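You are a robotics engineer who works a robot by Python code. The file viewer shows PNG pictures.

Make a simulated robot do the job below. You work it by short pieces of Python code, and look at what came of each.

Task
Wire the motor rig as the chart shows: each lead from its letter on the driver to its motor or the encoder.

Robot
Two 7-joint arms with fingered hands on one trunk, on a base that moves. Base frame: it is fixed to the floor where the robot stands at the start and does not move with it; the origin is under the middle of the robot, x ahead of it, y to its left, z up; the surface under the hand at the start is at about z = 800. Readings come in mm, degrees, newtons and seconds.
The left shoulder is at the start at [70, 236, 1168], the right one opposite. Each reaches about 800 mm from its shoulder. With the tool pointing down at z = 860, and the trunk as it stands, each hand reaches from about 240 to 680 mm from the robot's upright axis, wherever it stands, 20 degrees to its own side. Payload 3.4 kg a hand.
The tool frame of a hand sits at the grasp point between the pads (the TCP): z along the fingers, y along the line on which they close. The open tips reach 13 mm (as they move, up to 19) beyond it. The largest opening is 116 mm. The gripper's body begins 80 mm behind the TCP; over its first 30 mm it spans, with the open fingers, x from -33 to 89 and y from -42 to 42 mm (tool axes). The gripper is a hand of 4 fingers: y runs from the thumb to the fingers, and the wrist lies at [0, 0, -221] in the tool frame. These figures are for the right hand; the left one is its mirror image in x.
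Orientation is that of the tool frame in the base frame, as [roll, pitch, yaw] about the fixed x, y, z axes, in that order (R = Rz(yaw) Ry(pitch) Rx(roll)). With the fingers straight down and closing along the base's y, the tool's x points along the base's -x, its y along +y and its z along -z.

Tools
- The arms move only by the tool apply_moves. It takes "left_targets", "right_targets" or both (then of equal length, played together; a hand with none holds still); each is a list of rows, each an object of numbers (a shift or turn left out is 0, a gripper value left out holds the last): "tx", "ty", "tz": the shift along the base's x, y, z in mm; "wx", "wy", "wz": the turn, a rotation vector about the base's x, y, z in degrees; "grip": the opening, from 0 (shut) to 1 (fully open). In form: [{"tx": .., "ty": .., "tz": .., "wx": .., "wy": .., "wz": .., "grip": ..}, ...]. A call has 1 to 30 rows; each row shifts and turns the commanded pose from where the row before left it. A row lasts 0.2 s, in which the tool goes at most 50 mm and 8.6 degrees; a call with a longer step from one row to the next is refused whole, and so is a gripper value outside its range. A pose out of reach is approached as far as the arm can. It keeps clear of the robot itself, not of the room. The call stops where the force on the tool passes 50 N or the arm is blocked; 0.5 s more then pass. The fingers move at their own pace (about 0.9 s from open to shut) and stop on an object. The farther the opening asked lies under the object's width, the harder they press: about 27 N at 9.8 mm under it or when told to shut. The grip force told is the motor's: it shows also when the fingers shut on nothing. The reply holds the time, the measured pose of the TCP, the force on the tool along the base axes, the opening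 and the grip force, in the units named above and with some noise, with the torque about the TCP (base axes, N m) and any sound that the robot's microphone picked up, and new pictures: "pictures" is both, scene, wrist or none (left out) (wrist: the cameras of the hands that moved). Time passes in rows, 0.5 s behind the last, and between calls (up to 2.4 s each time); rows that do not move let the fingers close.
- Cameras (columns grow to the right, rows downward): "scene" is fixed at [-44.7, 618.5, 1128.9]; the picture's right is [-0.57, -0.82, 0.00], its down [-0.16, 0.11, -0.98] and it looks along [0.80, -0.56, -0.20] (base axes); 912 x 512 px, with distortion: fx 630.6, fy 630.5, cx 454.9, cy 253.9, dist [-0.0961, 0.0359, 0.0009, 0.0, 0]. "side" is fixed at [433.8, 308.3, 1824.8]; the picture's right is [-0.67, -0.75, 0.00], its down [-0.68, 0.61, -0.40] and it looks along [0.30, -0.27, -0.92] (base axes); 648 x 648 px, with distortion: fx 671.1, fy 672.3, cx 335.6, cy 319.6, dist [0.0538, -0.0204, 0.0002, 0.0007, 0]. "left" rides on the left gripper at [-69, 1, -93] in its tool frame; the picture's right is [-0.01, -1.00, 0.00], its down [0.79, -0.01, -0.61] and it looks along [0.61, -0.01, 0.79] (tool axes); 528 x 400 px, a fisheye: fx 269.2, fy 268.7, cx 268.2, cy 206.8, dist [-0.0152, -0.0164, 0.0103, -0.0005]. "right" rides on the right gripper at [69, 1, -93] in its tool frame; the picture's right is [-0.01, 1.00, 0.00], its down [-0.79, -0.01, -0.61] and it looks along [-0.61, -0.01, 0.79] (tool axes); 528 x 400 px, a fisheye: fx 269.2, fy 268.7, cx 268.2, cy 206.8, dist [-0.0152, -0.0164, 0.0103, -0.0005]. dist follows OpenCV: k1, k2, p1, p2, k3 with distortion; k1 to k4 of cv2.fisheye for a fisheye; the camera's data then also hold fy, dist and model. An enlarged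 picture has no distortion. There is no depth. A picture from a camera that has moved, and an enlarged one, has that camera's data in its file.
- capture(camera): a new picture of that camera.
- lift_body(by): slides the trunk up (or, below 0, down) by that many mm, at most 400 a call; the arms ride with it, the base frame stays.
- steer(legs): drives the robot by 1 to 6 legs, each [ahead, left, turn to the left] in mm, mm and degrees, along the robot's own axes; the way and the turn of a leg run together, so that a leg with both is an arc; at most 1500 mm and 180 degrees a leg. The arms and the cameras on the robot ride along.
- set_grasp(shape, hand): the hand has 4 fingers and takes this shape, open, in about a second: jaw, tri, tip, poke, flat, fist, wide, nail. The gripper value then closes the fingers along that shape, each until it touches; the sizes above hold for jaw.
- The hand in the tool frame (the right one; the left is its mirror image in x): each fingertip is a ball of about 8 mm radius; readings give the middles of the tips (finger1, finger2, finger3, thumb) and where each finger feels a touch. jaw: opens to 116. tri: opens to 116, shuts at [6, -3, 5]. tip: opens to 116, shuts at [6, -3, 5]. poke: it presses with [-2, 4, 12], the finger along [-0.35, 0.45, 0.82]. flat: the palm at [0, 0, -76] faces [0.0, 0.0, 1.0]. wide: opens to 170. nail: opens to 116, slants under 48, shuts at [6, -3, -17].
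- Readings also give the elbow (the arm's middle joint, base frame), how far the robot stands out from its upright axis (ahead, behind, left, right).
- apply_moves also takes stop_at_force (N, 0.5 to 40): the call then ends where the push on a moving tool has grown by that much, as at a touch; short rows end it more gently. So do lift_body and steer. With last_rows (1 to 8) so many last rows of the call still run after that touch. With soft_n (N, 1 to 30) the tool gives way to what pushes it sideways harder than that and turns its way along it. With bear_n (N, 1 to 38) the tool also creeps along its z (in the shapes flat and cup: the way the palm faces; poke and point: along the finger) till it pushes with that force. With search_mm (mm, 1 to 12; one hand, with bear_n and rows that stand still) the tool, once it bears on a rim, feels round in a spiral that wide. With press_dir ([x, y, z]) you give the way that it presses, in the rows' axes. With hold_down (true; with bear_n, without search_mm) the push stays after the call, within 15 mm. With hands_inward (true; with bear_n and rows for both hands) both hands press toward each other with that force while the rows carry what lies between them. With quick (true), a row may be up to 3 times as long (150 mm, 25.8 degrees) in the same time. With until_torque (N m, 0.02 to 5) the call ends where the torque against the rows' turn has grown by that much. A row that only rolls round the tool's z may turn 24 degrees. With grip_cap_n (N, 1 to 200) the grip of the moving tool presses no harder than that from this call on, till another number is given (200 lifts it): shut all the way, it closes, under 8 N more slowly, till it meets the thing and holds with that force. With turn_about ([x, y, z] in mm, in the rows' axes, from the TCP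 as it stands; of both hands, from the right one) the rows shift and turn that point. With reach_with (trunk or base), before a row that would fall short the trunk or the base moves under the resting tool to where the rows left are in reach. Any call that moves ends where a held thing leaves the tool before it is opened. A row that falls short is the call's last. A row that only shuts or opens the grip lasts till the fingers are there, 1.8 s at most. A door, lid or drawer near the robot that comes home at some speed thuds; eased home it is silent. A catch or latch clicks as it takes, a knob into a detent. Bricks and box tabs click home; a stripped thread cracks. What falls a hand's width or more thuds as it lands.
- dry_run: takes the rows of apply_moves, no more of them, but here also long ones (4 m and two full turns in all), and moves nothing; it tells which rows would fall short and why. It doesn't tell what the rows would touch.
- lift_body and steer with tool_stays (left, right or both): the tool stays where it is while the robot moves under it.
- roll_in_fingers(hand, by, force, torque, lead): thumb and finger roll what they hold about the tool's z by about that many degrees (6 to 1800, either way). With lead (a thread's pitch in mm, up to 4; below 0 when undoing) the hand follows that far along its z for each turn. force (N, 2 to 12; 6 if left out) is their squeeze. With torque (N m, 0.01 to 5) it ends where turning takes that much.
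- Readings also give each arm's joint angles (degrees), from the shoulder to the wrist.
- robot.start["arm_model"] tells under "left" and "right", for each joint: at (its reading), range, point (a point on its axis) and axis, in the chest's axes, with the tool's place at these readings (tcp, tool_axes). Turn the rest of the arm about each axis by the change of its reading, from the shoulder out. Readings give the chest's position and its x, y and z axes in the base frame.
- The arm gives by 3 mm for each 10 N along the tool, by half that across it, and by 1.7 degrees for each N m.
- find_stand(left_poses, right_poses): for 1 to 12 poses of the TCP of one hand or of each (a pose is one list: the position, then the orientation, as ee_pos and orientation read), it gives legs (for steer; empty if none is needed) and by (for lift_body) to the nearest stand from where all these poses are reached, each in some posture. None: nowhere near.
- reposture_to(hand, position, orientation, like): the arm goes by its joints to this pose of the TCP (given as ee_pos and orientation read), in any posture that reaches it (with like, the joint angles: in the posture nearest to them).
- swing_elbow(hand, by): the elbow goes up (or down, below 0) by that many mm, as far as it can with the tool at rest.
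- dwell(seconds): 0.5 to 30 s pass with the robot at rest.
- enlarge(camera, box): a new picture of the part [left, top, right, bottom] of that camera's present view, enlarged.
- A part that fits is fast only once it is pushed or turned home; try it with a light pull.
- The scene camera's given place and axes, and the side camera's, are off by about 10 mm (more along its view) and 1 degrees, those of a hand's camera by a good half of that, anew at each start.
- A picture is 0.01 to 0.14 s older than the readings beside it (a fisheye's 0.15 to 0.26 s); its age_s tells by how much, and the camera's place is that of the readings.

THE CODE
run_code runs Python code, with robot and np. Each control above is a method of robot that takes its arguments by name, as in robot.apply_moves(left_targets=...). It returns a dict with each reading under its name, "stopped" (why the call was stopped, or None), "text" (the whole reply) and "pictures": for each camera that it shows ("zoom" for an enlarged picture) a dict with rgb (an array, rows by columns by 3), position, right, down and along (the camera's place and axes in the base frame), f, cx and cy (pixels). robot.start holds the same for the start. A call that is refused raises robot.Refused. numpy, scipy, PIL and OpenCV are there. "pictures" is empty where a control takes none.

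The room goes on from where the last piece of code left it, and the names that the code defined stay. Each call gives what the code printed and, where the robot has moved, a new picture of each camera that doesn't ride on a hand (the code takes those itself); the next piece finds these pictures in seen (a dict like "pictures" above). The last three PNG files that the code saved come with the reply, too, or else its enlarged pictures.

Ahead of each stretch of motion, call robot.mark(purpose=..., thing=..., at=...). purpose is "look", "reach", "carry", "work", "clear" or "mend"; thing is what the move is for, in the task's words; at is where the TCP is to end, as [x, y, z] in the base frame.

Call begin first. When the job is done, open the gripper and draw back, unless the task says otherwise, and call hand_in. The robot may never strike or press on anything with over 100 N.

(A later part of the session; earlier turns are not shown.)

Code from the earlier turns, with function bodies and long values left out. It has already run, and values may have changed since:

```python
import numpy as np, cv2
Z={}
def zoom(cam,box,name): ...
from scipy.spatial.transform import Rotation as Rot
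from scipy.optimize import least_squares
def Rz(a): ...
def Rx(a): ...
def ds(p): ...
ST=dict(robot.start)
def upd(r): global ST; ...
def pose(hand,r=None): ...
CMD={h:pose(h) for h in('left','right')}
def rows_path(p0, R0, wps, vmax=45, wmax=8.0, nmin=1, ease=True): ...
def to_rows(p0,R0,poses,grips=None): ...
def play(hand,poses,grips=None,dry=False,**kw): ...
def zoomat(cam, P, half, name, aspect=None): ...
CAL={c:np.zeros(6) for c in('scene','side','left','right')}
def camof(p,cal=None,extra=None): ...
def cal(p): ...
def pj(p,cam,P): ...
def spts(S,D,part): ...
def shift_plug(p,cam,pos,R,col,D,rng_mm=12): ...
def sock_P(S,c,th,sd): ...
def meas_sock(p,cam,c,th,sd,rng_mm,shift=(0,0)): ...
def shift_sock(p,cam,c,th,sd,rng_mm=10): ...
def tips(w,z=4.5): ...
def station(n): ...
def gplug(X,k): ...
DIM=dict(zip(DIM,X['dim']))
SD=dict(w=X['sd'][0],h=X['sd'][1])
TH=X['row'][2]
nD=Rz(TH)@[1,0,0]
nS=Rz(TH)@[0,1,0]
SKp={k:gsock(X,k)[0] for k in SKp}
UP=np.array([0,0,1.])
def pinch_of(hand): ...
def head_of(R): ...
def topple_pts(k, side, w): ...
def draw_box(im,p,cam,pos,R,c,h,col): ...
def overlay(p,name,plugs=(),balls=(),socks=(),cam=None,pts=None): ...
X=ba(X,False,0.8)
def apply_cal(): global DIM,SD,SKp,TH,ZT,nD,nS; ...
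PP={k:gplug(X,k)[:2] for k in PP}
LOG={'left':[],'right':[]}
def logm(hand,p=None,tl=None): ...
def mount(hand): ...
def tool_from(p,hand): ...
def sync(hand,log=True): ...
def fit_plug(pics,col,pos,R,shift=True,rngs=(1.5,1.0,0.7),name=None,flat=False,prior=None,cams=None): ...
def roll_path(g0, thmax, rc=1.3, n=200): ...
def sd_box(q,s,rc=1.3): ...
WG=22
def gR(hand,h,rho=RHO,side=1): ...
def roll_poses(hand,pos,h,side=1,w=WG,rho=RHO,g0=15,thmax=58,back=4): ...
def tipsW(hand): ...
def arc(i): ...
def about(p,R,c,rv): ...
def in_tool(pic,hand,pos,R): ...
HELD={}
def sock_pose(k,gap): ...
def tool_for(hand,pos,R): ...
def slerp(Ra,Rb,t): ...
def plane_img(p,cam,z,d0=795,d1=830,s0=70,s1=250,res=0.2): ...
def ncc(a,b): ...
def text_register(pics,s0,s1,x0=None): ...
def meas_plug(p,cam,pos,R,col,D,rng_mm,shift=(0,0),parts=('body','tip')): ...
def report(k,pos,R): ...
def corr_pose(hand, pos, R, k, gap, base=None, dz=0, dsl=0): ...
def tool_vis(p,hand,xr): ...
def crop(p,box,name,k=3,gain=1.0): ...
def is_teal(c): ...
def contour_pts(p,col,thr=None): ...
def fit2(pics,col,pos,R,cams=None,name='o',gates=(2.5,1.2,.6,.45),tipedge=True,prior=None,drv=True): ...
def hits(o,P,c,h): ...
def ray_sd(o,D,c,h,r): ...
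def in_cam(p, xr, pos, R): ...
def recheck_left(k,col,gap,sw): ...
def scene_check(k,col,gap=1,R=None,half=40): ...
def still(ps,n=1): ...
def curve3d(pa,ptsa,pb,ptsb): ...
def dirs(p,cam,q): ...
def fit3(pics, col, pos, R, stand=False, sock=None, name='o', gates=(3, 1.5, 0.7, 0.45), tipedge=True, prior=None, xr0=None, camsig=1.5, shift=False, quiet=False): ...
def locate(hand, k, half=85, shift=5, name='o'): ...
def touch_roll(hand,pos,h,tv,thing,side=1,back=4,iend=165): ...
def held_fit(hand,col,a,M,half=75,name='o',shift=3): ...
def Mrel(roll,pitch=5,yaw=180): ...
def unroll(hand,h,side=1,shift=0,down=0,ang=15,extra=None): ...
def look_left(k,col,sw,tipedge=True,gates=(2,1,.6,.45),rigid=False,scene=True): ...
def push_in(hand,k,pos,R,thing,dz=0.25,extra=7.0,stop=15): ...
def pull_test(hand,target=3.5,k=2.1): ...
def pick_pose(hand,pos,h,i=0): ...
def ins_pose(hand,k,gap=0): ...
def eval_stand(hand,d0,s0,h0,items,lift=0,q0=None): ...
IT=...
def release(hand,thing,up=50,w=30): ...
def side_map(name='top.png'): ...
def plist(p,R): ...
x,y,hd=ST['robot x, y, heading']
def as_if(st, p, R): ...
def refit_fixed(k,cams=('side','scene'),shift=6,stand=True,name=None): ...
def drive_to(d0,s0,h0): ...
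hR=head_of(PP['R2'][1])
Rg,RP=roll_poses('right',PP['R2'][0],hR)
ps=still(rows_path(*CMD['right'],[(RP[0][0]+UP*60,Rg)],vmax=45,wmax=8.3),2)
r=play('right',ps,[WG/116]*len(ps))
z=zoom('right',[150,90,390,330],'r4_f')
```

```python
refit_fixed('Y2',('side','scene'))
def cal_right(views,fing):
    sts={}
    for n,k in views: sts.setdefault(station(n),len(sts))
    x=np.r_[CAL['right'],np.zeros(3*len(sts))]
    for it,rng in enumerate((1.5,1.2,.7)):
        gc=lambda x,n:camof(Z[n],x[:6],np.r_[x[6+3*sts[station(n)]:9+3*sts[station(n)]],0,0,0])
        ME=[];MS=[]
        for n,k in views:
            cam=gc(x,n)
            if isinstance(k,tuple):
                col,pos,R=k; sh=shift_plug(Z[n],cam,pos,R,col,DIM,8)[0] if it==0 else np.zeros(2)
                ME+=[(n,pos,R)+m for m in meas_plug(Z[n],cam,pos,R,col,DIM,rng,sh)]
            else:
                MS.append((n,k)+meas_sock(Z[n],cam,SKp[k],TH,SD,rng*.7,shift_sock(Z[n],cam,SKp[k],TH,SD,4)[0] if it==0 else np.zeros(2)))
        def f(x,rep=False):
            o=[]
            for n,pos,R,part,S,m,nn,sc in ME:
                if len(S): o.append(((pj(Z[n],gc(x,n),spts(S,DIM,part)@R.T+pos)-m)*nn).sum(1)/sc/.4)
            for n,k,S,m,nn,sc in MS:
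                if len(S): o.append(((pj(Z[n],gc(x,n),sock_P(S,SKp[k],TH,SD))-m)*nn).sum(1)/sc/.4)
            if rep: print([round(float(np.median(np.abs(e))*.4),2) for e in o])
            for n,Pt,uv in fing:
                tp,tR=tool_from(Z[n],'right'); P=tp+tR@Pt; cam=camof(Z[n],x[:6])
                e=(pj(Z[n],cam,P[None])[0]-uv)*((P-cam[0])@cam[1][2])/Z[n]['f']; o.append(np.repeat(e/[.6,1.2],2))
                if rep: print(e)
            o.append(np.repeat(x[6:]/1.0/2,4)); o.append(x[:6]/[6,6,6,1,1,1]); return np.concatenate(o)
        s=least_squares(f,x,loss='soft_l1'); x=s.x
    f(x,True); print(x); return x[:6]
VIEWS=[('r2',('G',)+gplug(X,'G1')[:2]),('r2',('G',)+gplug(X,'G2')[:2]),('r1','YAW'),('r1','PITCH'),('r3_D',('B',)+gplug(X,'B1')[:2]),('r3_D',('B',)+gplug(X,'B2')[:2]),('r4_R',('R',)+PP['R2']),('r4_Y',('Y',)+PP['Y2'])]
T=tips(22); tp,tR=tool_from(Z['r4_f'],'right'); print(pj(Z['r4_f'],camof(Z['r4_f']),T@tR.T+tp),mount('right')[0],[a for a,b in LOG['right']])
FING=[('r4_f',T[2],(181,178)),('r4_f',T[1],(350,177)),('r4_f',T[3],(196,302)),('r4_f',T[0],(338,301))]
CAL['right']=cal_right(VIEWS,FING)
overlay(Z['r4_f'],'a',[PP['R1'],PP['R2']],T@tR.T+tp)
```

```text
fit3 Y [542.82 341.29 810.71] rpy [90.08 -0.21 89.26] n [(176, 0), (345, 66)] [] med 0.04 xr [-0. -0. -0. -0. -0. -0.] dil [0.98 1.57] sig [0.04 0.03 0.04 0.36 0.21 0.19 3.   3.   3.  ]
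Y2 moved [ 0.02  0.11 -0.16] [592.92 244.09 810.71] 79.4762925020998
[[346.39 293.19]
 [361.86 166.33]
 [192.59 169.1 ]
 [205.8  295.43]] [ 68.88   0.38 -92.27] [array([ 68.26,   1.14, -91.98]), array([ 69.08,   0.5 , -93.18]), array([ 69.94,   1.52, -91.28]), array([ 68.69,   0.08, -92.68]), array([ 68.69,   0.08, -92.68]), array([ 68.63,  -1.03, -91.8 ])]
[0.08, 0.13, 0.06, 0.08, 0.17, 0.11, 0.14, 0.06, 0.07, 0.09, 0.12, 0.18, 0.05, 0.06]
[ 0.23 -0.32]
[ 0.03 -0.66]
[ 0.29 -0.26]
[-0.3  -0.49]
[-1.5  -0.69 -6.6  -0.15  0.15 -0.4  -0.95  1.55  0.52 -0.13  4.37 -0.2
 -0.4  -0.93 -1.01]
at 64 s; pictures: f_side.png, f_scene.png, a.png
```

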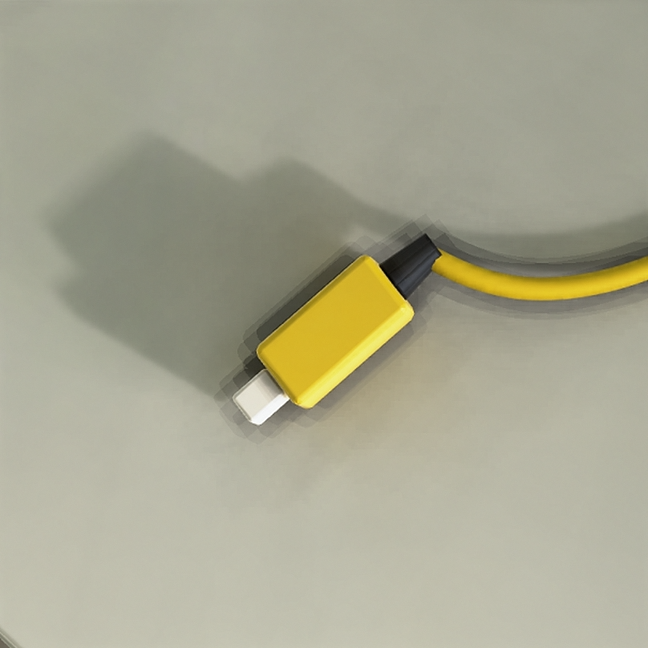

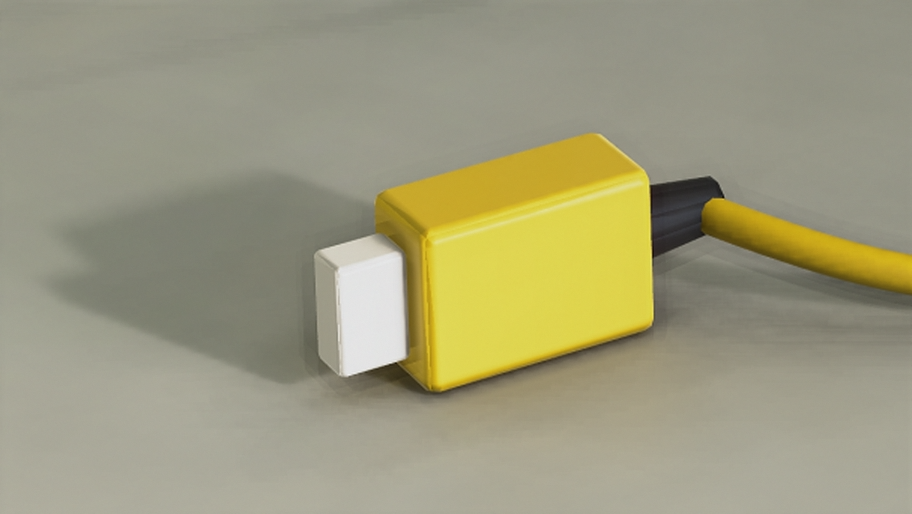

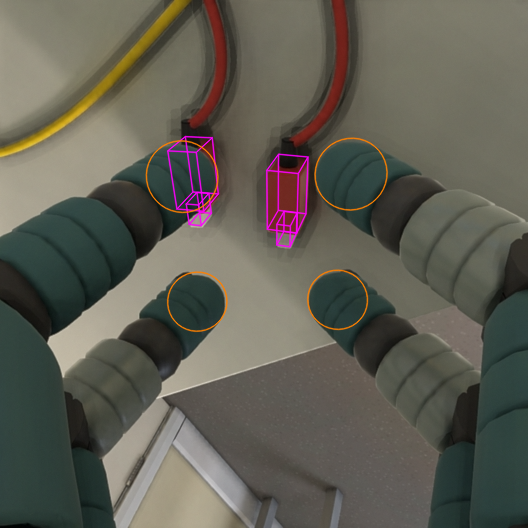

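```python
pos,R,xr,z=locate('right','R2',half=60); CMD['right']=tool_vis(z,'right',xr)
hR=head_of(R); Rg,RP=roll_poses('right',pos,hR)
r=play('right',still(rows_path(*CMD['right'],[(RP[0][0]+UP*2,Rg)],vmax=18),2)); logm('right')
pos,R,xr,z=locate('right','R2',half=65); tv=tool_vis(z,'right',xr)
hR=head_of(R); _,RP=roll_poses('right',pos,hR); print('to start of roll (fwd,left,up)',Rz(hR).T@(RP[0][0]-tv[0]))
zoomat('scene',pos+UP*8,60,'b');
```

```text
fit3 R [448.08 141.7  810.88] rpy [ 90.27   0.06 155.66] n [(204, 0)] [] med 0.05 xr [ 0.09 -0.64  0.68 -0.    0.04  0.03] dil [-0.04] sig [2.3  2.27 0.19 0.42 0.34 0.49 2.17 2.02 1.59]
t 65.5 stopped None | right [463.6, 119.4, 830.8] [-163.0, -4.7, -25.8] F [0.1, -0.4, 0.8] M [0.01, 0.0, 0.03] w 21.4 gf 0.0
   > left_mean force: [0.19, -0.13, -0.2]
   > right_mean force: [-0.01, 0.5, -0.51]
   > right joints allow a turn about the tool's z of: [130.0, -210.0]
fit3 R [448.7  141.98 810.88] rpy [ 90.34   0.08 155.54] n [(200, 0)] [] med 0.05 xr [ 0.41 -0.18  0.6   0.01  0.05  0.03] dil [-0.16] sig [2.26 2.26 0.19 0.42 0.38 0.47 2.16 1.97 1.52]
to start of roll (fwd,left,up) [-0.38 -1.12 -2.  ]
at 66 s; pictures: scene, side, a.png, o0.png, b.png
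```

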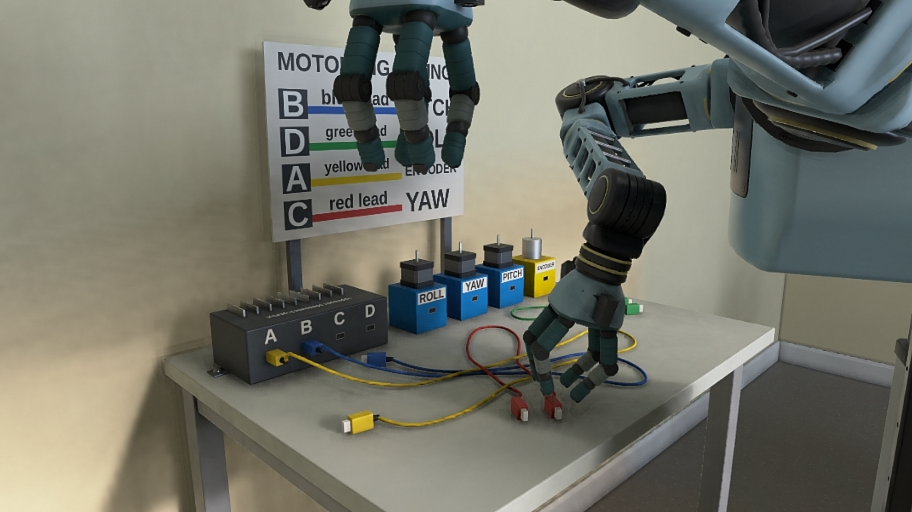

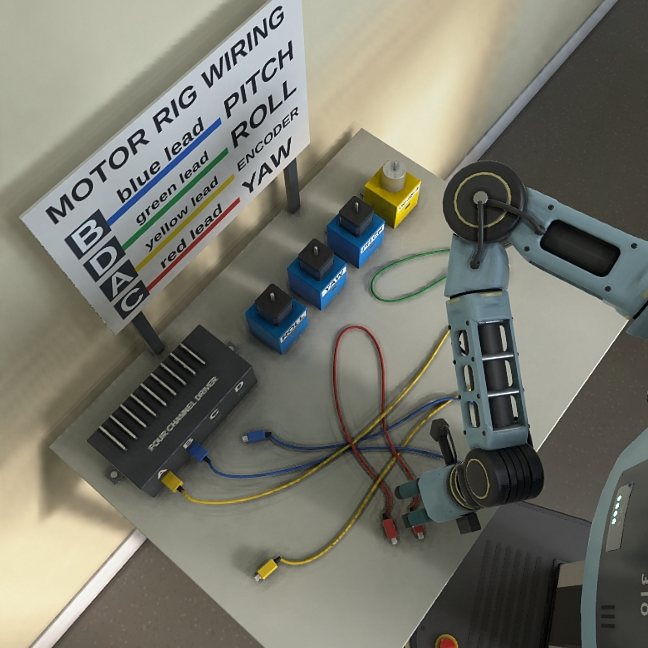

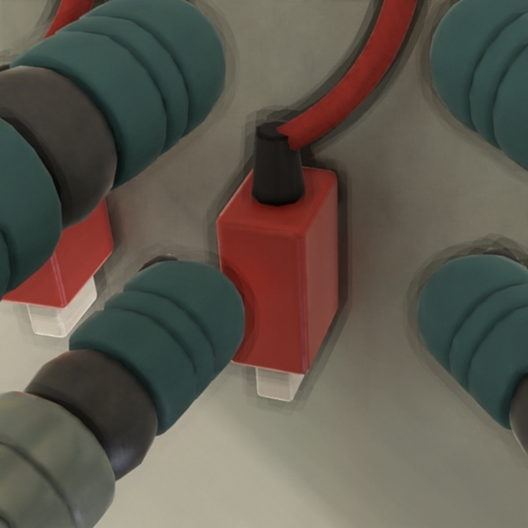

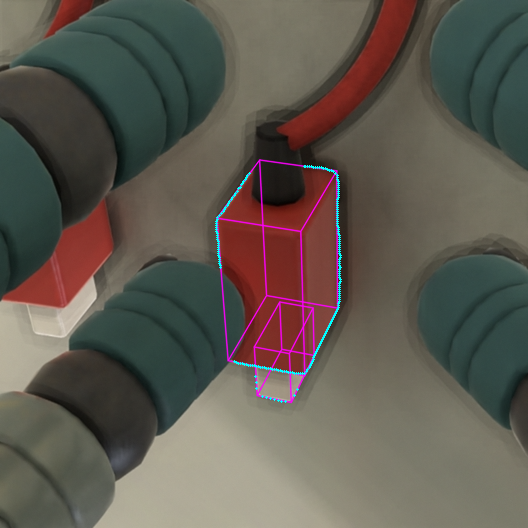

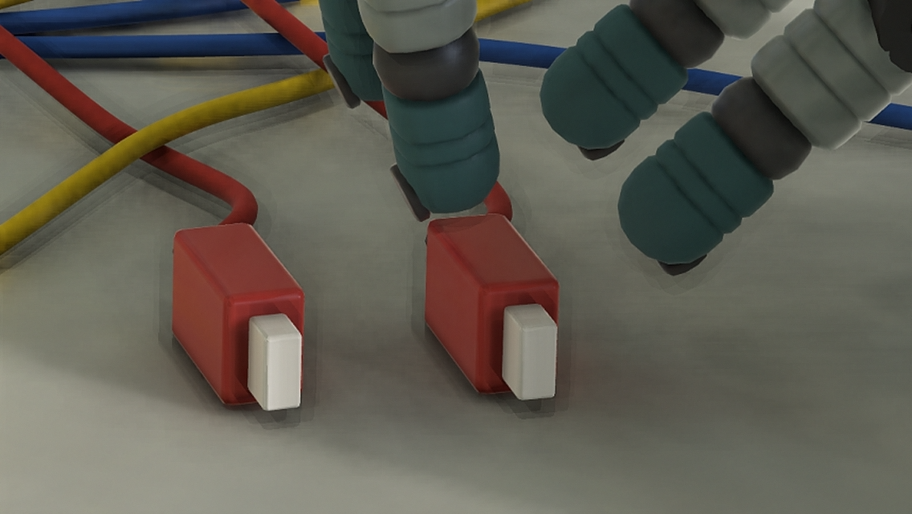

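```python
if touch_roll('right',pos,hR,tv,'red lead'):
    a,M=held_fit('right','R',np.array([-22.5,-1.5,6.5]),Mrel(-20),half=60)
    zoomat('scene',pos+UP*8,60,'b');
```

```text
t 67.7 stopped stopped in row 7 (right hand): the force on the tool changed by as much as was asked; the commanded pose now lies on the row's line, as far along as the tool got | right [464.9, 121.1, 824.8] [-162.8, -4.6, -25.7] F [-0.4, 0.5, 1.8] M [0.06, 0.02, 0.03] w 21.4 gf 0.0
   > right_touch: [-, -, [-19.1, -15.6, 10.6], -]
   > right joints allow a turn about the tool's z of: [130.0, -200.0]
   > stopped in row 7 (right hand): the force on the tool changed by as much as was asked; the commanded pose now lies on the row's line, as far along as the tool got
t 70.1 stopped None | right [468.7, 133.6, 820.6] [-163.1, -5.0, -25.8] F [0.4, -0.2, 1.0] M [0.0, 0.02, -0.02] w 13.1 gf 3.8
   > right_touch: [-, [-18.8, 9.3, 5.4], [-19.4, -10.7, 6.0], -]
   > right joints allow a turn about the tool's z of: [130.0, -200.0]
[[18.9, 11.0, 3.1], [-19.1, 14.2, 4.2], [-19.0, -16.9, 4.8], [18.6, -11.6, 2.5]]
fit3 R [450.02 146.75 812.99] rpy [146.13   0.01 155.6 ] n [(225, 0)] [] med 0.05 xr [ 0.  0.  0.  0. -0. -0.] dil [-0.38] sig [0.85 0.86 1.18 0.8  1.01 0.52 0.02 0.02 0.02]
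held [-23.17  -2.12   4.81] [ -16.87    5.29 -179.98]
at 70 s; pictures: scene, side, a.png, o0.png, b.png
```

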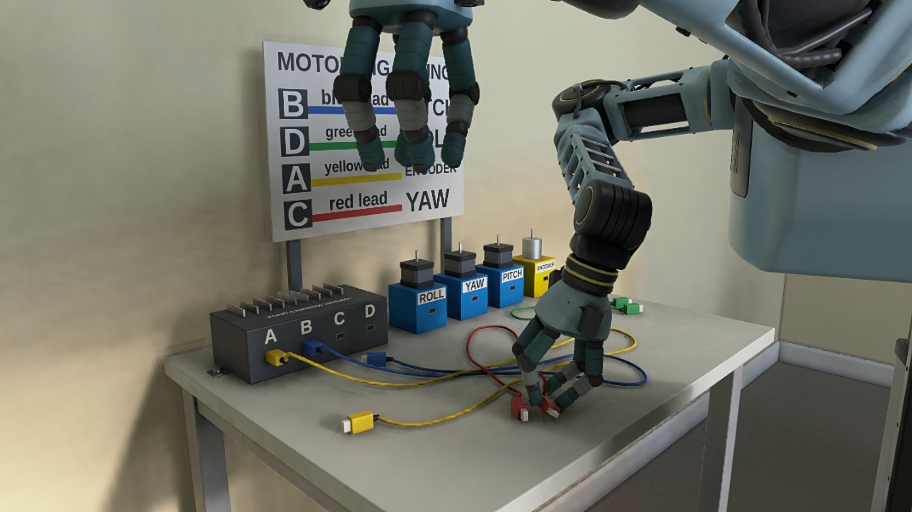

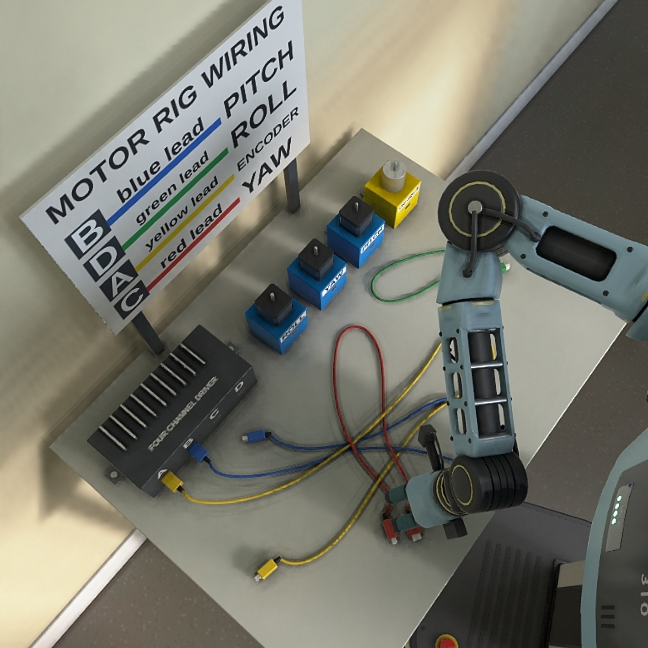

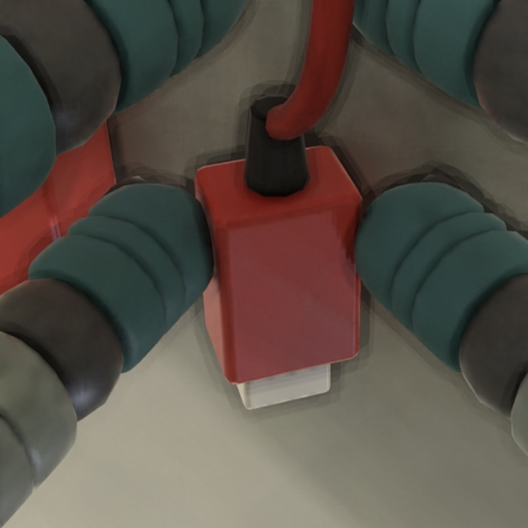

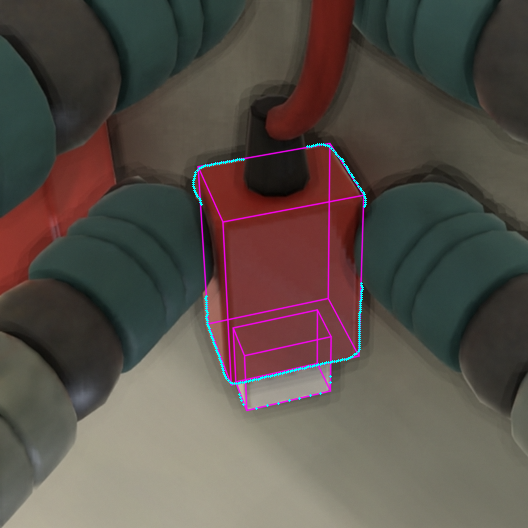

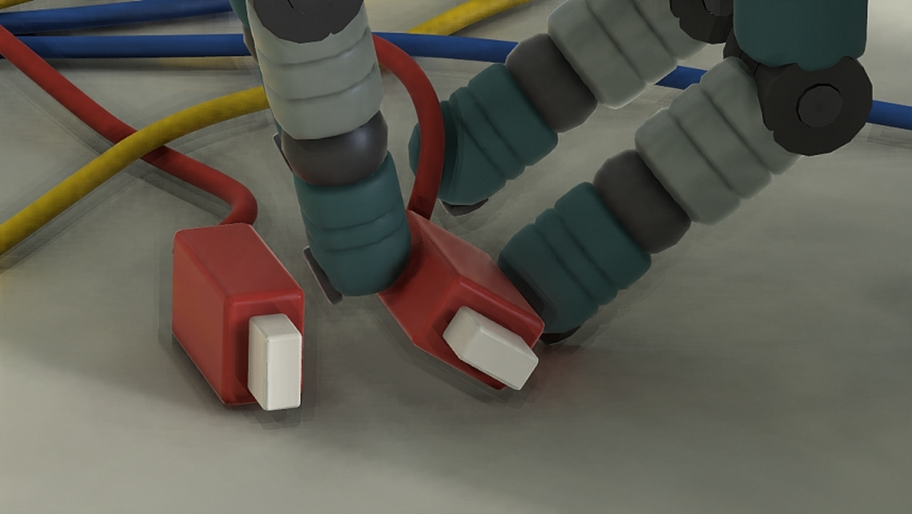

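```python
r=unroll('right',hR,shift=6,down=.4)
a,M=held_fit('right','R',np.array([-22.8,-1.5,4.3]),Mrel(-5,5,180),half=60)
from scipy.interpolate import CubicSpline
def W(d,s,z): return d*nD+s*nS+z*UP
def carry_poses(hand,vias,k,gap,vmax=35,wmax=8.0):
    # vias: (d,s,z,heading in the table's frame) of the plug; smooth path, eased at both ends
    pc,Rc_=CMD[hand]; a,M=HELD[hand]; p0=pc+Rc_@a; R0=Rc_@M; h0=head_of(R0)-TH; pe,Re=sock_pose(k,gap)
    while h0-vias[0][3]>180: h0-=360
    while h0-vias[0][3]<-180: h0+=360
    he=360*round(vias[-1][3]/360)
    K=np.array([np.r_[ds(p0),h0],np.r_[ds(p0)+[0,0,7],h0]]+[list(v) for v in vias]+[np.r_[ds(pe),he]],float)
    c=np.r_[0,np.cumsum([max(np.linalg.norm(K[i+1,:3]-K[i,:3])/vmax,abs(K[i+1,3]-K[i,3])/wmax) for i in range(len(K)-1)])]
    from scipy.interpolate import PchipInterpolator
    cs=PchipInterpolator(c,K); res0=Rz(-(h0+TH))@R0
    def at(t):
        v=cs(t); R=Rz(v[3]+TH)@slerp(res0,Rx(180),min(1,t/c[-1]*1.3)); return tool_for(hand,W(*v[:3]),R)
    ts=np.linspace(0,c[-1],600); Ps=[at(t) for t in ts]
    cost=np.r_[0,np.cumsum([max(np.linalg.norm(Ps[i+1][0]-Ps[i][0])/vmax,np.degrees(Rot.from_matrix(Ps[i+1][1]@Ps[i][1].T).magnitude())/wmax) for i in range(599)])]
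    n=int(np.ceil(cost[-1]+2.2)); w=np.ones(n); w[:2]=[.15,.55]; w[-2:]=[.65,.3]
    return [at(t) for t in np.interp(np.cumsum(w)/w.sum()*cost[-1],cost,ts)]
HELD['right']=(a,M)
ps=carry_poses('right',[(480,72,850,138),(550,85,875,108),(635,50,880,62),(700,-60,868,18),(732,-135,843,1)],'YAW',18); print(len(ps))
_=play('right',ps,dry=True)
```

```text
t 71.2 stopped None | right [468.6, 130.3, 815.4] [-178.0, -4.9, -24.6] F [0.6, 1.1, 2.1] M [0.0, 0.02, -0.02] w 11.8 gf 2.6
   > right_touch: [-, [-18.3, 7.7, 3.8], [-18.8, -10.6, 5.4], -]
   > right joints allow a turn about the tool's z of: [130.0, -250.0]
fit3 R [448.66 142.1  810.47] rpy [171.82  -0.39 156.68] n [(241, 0)] [] med 0.04 xr [ 0. -0. -0.  0.  0. -0.] dil [-0.25] sig [0.87 0.68 1.11 0.59 0.99 0.35 0.02 0.02 0.02]
held [-22.85  -2.19   3.21] [ -6.24   5.25 178.83]
22
every row is in reach
right fingertips at the last pose, as now bent (base frame): [[727.0, -11.0, 839.0], [764.0, -2.0, 834.0], [769.0, -31.0, 830.0], [731.0, -31.0, 837.0]]
at 71 s; pictures: scene, side, a.png, o0.png
```

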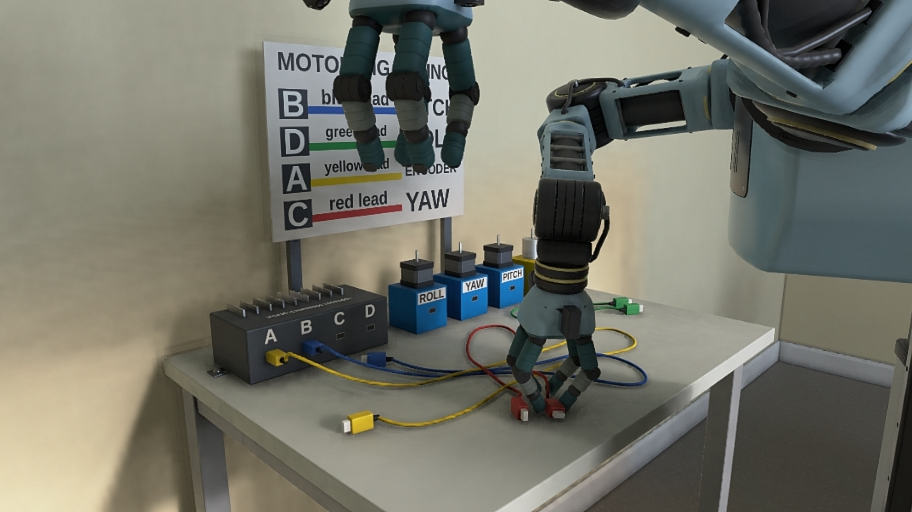

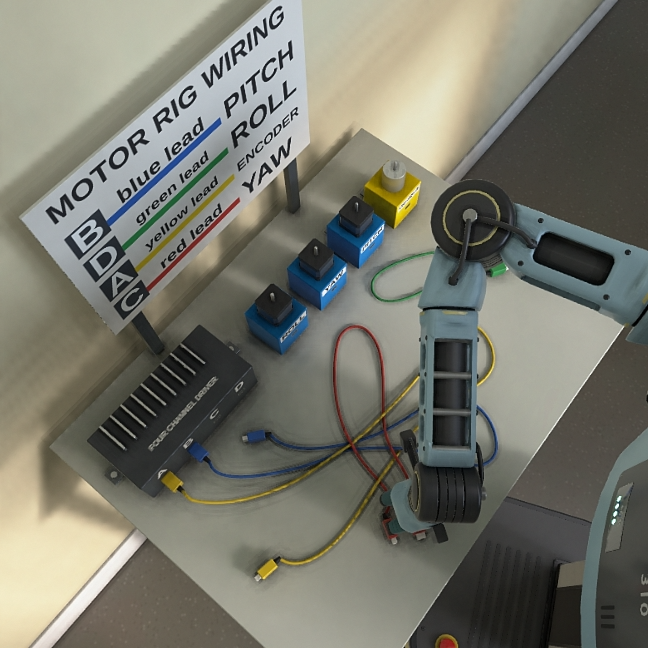

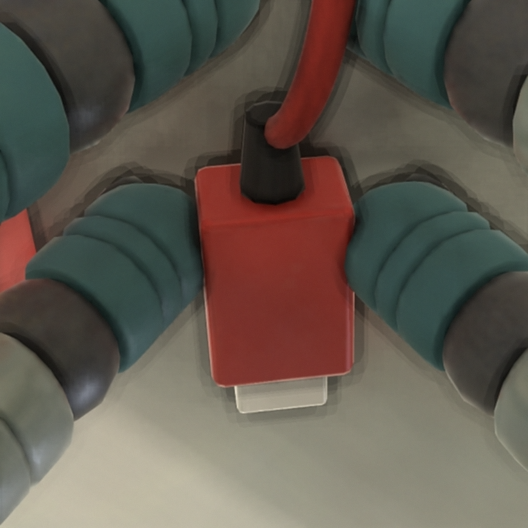

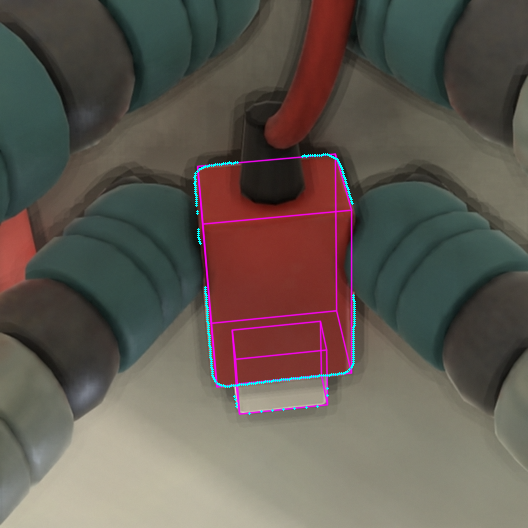

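```python
def carry(hand,ps,k,thing,nstill=2):
    robot.mark(purpose='carry',thing=thing,at=list(map(float,tool_for(hand,*sock_pose(k,0))[0])))
    ps=[CMD[hand]]+still(ps,nstill); r=play(hand,ps,[8/116]*len(ps),grip_cap_n=20); print(r[hand+'_fingertips'],r[hand+'_joint angles']); logm(hand); return r
r=carry('right',ps,'YAW','red lead')
zoomat('right',sock_pose('YAW',18)[0]+nD*10,65,'a'); zoomat('scene',SKp['YAW']-nD*30,45,'b');
```

```text
t 77.2 stopped None | right [747.0, -18.8, 838.5] [173.7, -5.6, -170.4] F [-0.8, -0.9, -0.1] M [0.0, 0.01, 0.03] w 8.7 gf 0.0
   > left_mean force: [0.04, -0.31, 0.11]
   > right_mean force: [0.14, -0.07, 0.23]
   > right_touch: [-, [-18.7, 9.3, 4.3], [-19.6, -8.9, 6.2], -]
   > right joints allow a turn about the tool's z of: [30.0, -310.0]
[[18.8, 12.5, 5.1], [-19.0, 14.7, 5.4], [-19.1, -14.1, 5.2], [18.5, -12.6, 4.8]] [84.2, 63.9, -101.9, 94.6, -85.4, 71.5, 141.3]
at 77 s; pictures: scene, side, a.png, b.png
```

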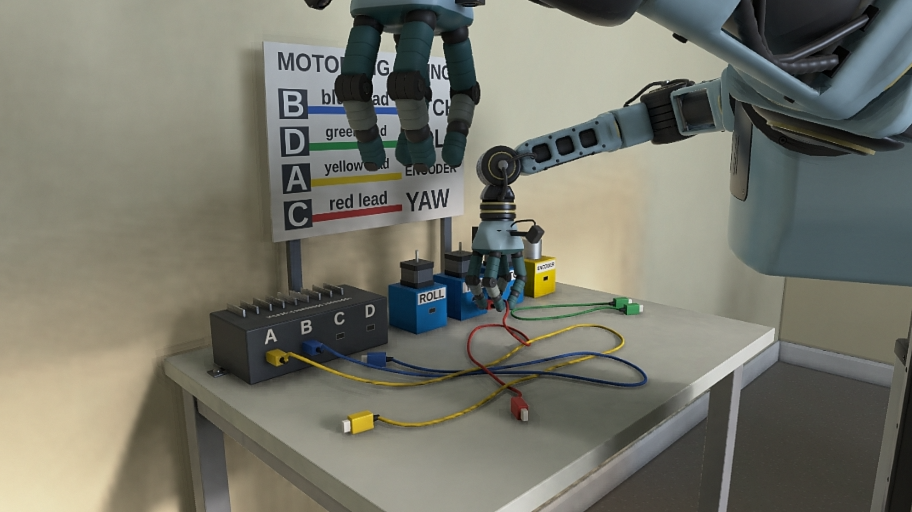

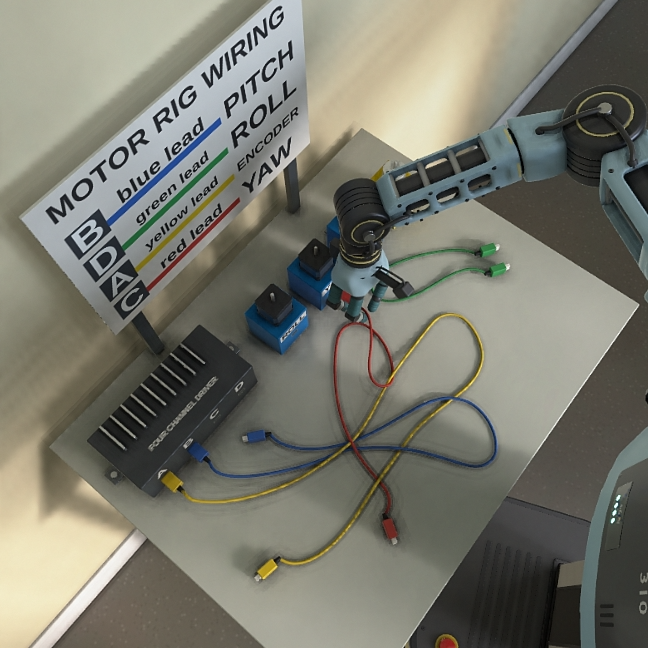

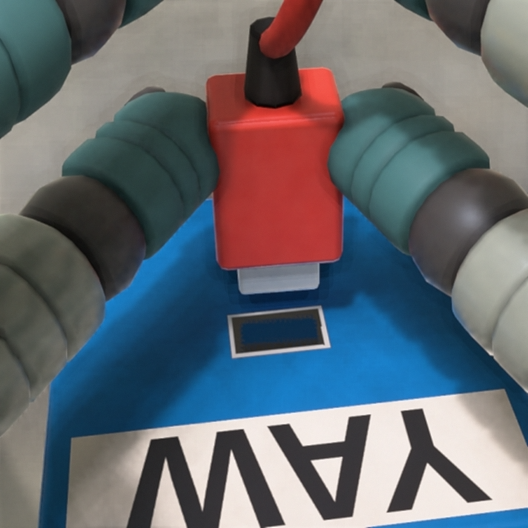

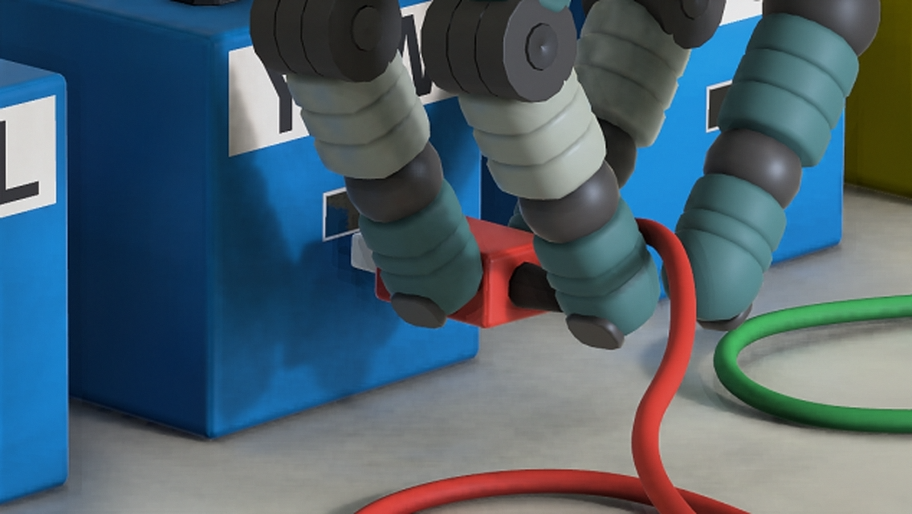

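```python
r=play('right',[CMD['right']]*2,[0,0],grip_cap_n=18); print(r['right_fingertips']); logm('right')
def look_right(k,col,rigid=False,scene=True,gates=(2.5,1.2,.6,.45),half=50):
    a,M=HELD['right']; tp,tR=pose('right'); pos=tp+tR@a
    z1=zoomat('right',pos+nD*12,half,'w1'); z3=zoomat('scene',pos+nD*10,40,'w3')
    tp,tR=tool_from(z1,'right'); pos,R=tp+tR@a,tR@M
    def pr(p,RR,x):
        if not rigid: return np.zeros(1)
        tp,tR=tool_vis(z1,'right',x); return np.repeat(np.r_[(tR.T@(p-tp)-a)/.4,Rot.from_matrix(tR.T@RR@M.T).as_rotvec(degrees=True)/.6],10)
    pos,R,xr=fit3([z1,z3] if scene else [z1],col,pos,R,sock=k,gates=gates,prior=pr,shift=False if rigid else 3); report(k,pos,R)
    a2,M2=in_cam(z1,xr,pos,R); print('held',a2,Rot.from_matrix(M2).as_euler('xyz',degrees=True)); return pos,R,xr,z1
pos,R,xr,z1=look_right('YAW','R')
```

```text
t 78.4 stopped None | right [747.0, -18.8, 838.5] [173.7, -5.6, -170.4] F [0.2, 1.2, -0.4] M [-0.02, -0.03, -0.01] w 0.1 gf 18.2
   > left_mean force: [-0.05, 0.18, -0.03]
   > right_mean force: [0.22, -0.05, -0.14]
   > right_touch: [-, [-19.7, 8.6, 5.4], [-18.9, -9.4, 5.1], -]
   > right joints allow a turn about the tool's z of: [30.0, -310.0]
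[[19.3, 6.7, 5.2], [-19.0, 14.7, 5.4], [-19.1, -14.1, 5.2], [18.6, -4.0, 5.1]]
fit3 R [774.12 -13.52 831.41] rpy [-175.31   -1.76   10.06] n [(263, 0), (104, 0)] [28] med 0.04 xr [ 0.44  2.97  2.84  0.2  -0.15  0.15] dil [-0.21 -0.16] sig [0.13 0.12 0.08 0.56 0.28 0.38 0.77 0.69 0.54]
socket YAW tip off d,s,z [-5.83  0.74 -3.85] roll,pitch,yaw [ 4.69 -1.76  0.28]
held [-23.45  -0.37   4.22] [ -1.78   7.12 178.82]
at 78 s; pictures: scene, side, w3.png, o0.png, o1.png
```

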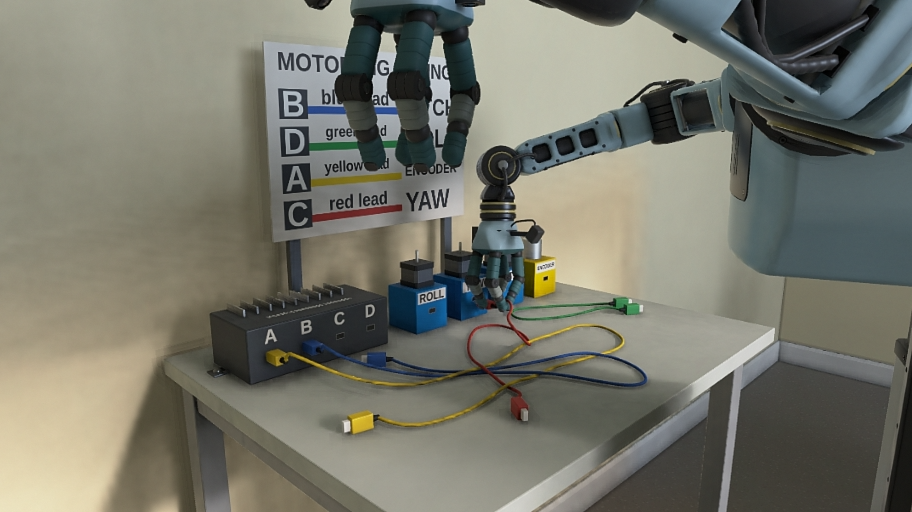

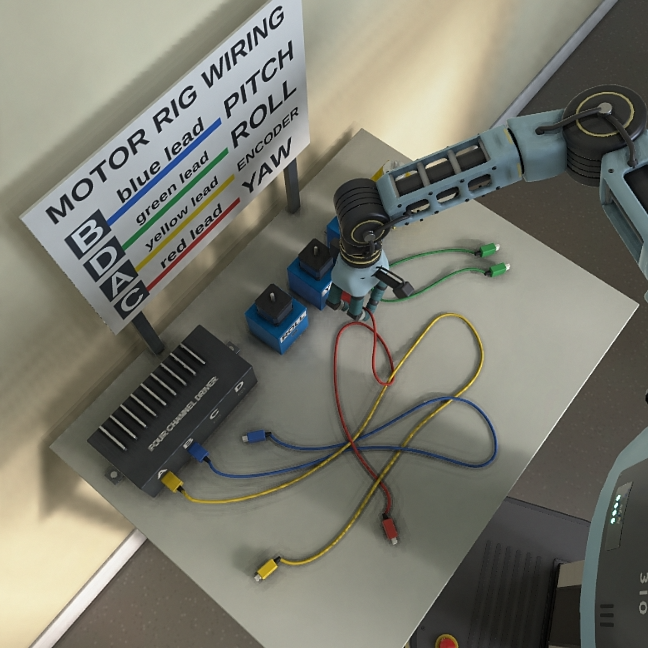

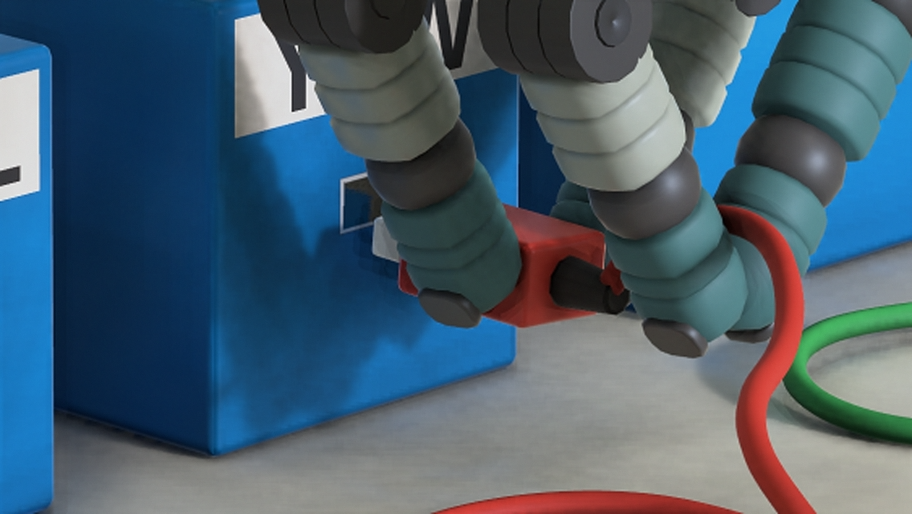

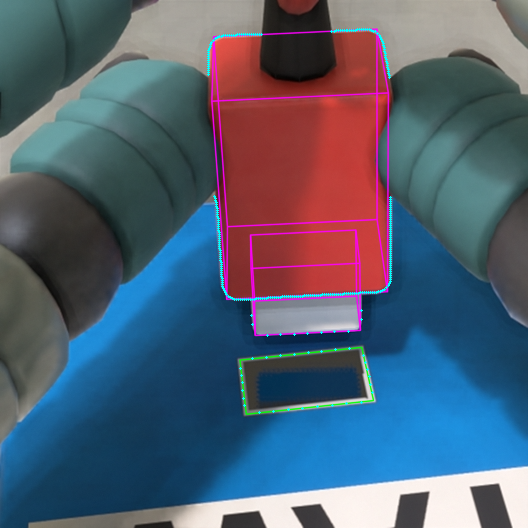

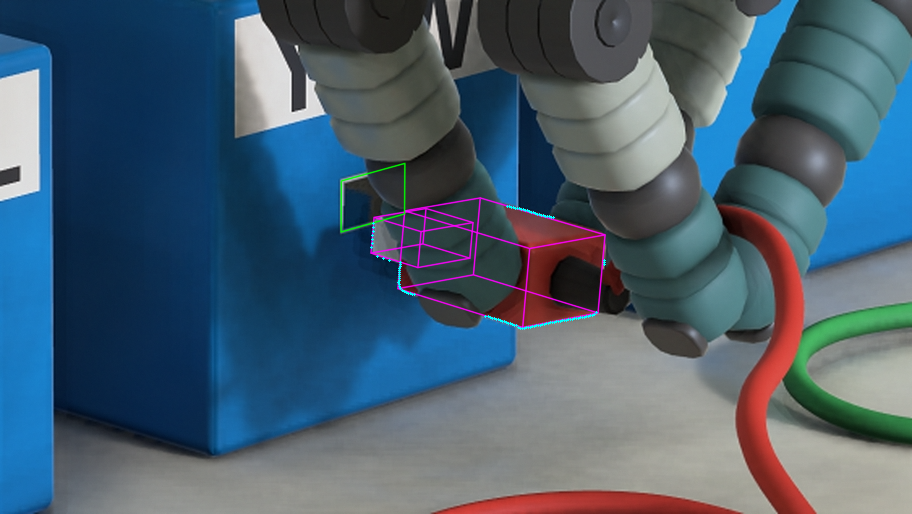

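```python
def align(hand,k,pos,R,xr,z1,gap=12):
    HELD[hand]=in_cam(z1,xr,pos,R); CMD[hand]=tool_vis(z1,hand,xr)
    r=play(hand,still(rows_path(*CMD[hand],[tool_for(hand,*sock_pose(k,gap))],vmax=6,wmax=4,ease=False),2)); logm(hand)
align('right','YAW',pos,R,xr,z1)
pos,R,xr,z1=look_right('YAW','R',rigid=True)
```

```text
t 79.4 stopped None | right [750.9, -17.3, 844.8] [178.6, -6.9, -171.5] F [-0.2, 0.4, -0.5] M [0.0, 0.02, 0.05] w 0.1 gf 18.0
   > left_mean force: [0.45, -0.28, 0.22]
   > right_mean force: [0.06, -0.05, -0.28]
   > right_touch: [-, [-18.8, 9.4, 4.8], [-18.9, -9.5, 4.2], -]
   > right joints allow a turn about the tool's z of: [30.0, -310.0]
fit3 R [776.59 -14.09 835.7 ] rpy [179.95  -0.22   9.57] n [(250, 0), (102, 0)] [18] med 0.06 xr [ 0.35  2.11  2.7   0.1  -0.16  0.13] dil [-0.38 -0.36] sig [0.12 0.12 0.08 0.42 0.26 0.36 0.81 0.55 0.28]
socket YAW tip off d,s,z [-3.49 -0.43 -0.12] roll,pitch,yaw [-0.05 -0.22 -0.22]
held [-23.41  -0.67   4.35] [ -1.62   6.92 178.98]
at 79 s; pictures: scene, side, w3.png, o0.png, o1.png
```

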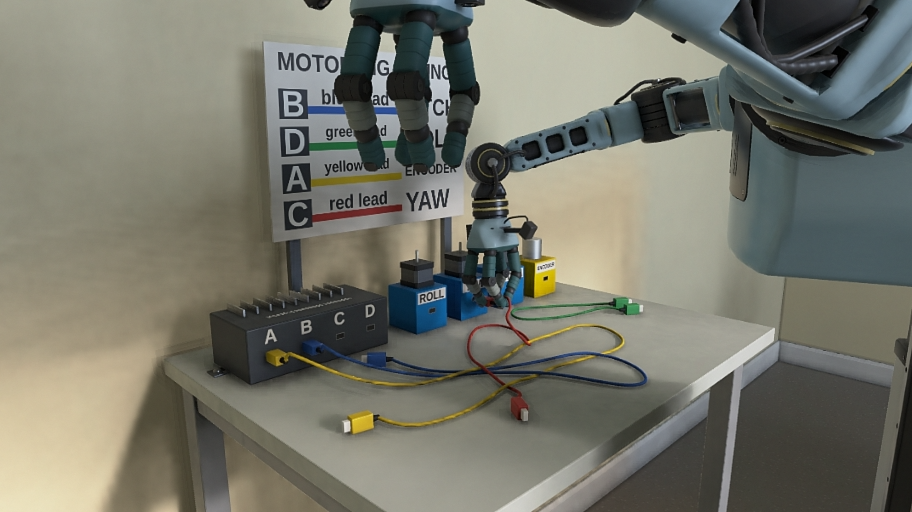

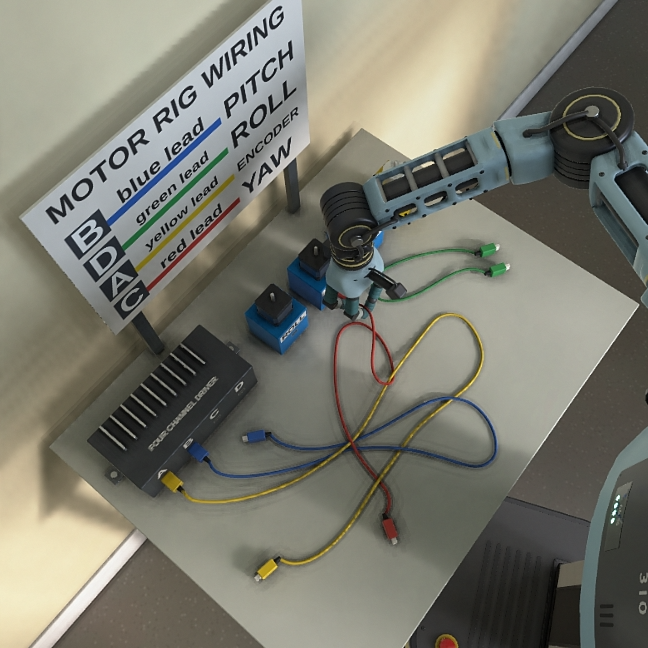

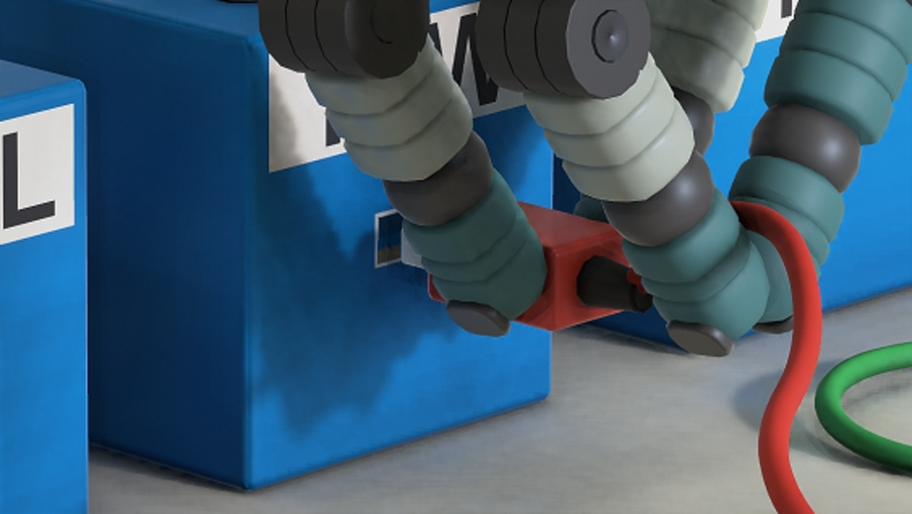

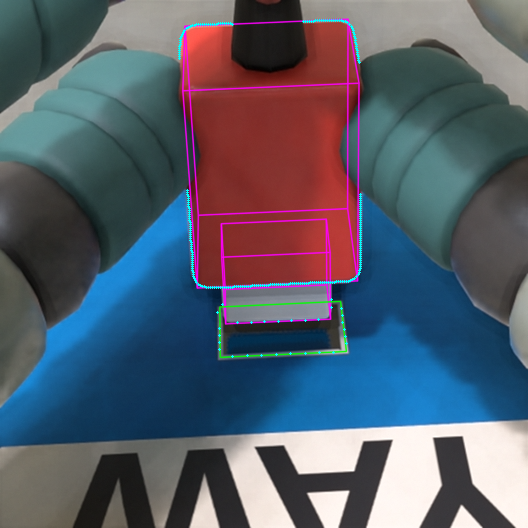

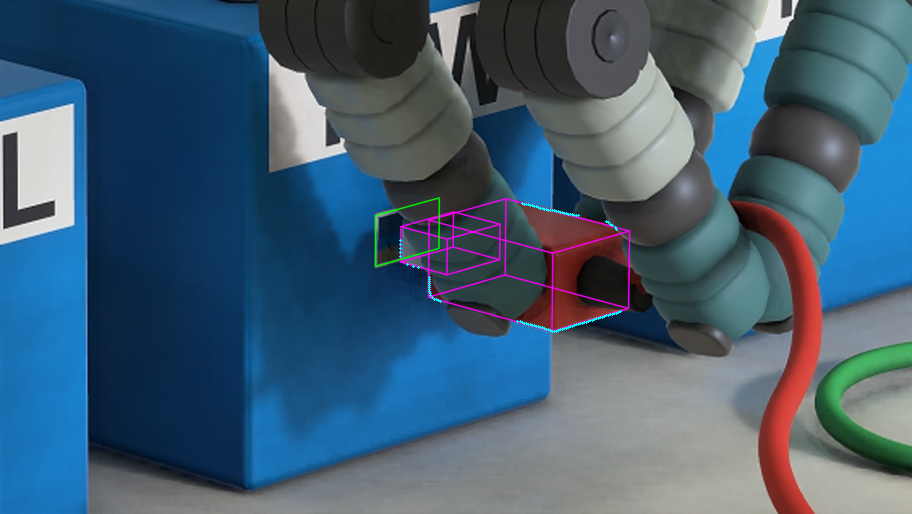

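```python
CMD['right']=tool_vis(z1,'right',xr)
r=push_in('right','YAW',pos,R,'red lead',dz=0.1)
if 'snap' in r['text']: r=pull_test('right')
_=scene_check('YAW','R',0); zoomat('right',SKp['YAW']-nD*8,55,'a');
```

```text
socket YAW tip off d,s,z [-3.49 -0.43 -0.12] roll,pitch,yaw [-0.05 -0.22 -0.22]
t 83.0 stopped stopped in row 14 (right hand): the force on the tool changed by as much as was asked; the commanded pose now lies on the row's line, as far along as the tool got | right [762.8, -15.8, 844.1] [178.5, -7.7, -171.3] F [-7.7, -1.8, 1.3] M [-0.06, -0.01, -0.03] w 0.1 gf 18.0
   > right_touch: [-, [-18.8, 9.1, 4.9], [-18.9, -9.1, 5.1], -]
   > right joints allow a turn about the tool's z of: [30.0, -310.0]
   > heard: snap
   > stopped in row 14 (right hand): the force on the tool changed by as much as was asked; the commanded pose now lies on the row's line, as far along as the tool got
t 83.9 stopped None | right [762.4, -17.2, 843.7] [178.4, -7.5, -171.2] F [5.4, 1.5, 0.1] M [0.0, -0.06, 0.03] w 0.1 gf 17.3
   > left_mean force: [0.0, -0.05, 0.35]
   > right_mean force: [3.34, 0.87, 0.76]
   > right_touch: [-, [-18.5, 9.4, 4.3], [-19.0, -8.6, 4.7], -]
   > right joints allow a turn about the tool's z of: [30.0, -310.0]
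pull 5.6 N
fit2 R [788.3  -11.72 835.88] rpy [-179.63    0.09    9.86] n [(102, 0)] med 0.03 dil [-0.23] sig [0.26 0.16 0.1  0.55 0.43 0.57]
socket YAW tip off d,s,z [ 8.45  0.03 -0.05] roll,pitch,yaw [0.37 0.09 0.07]
at 84 s; pictures: scene, side, w3.png, o0.png, a.png
```

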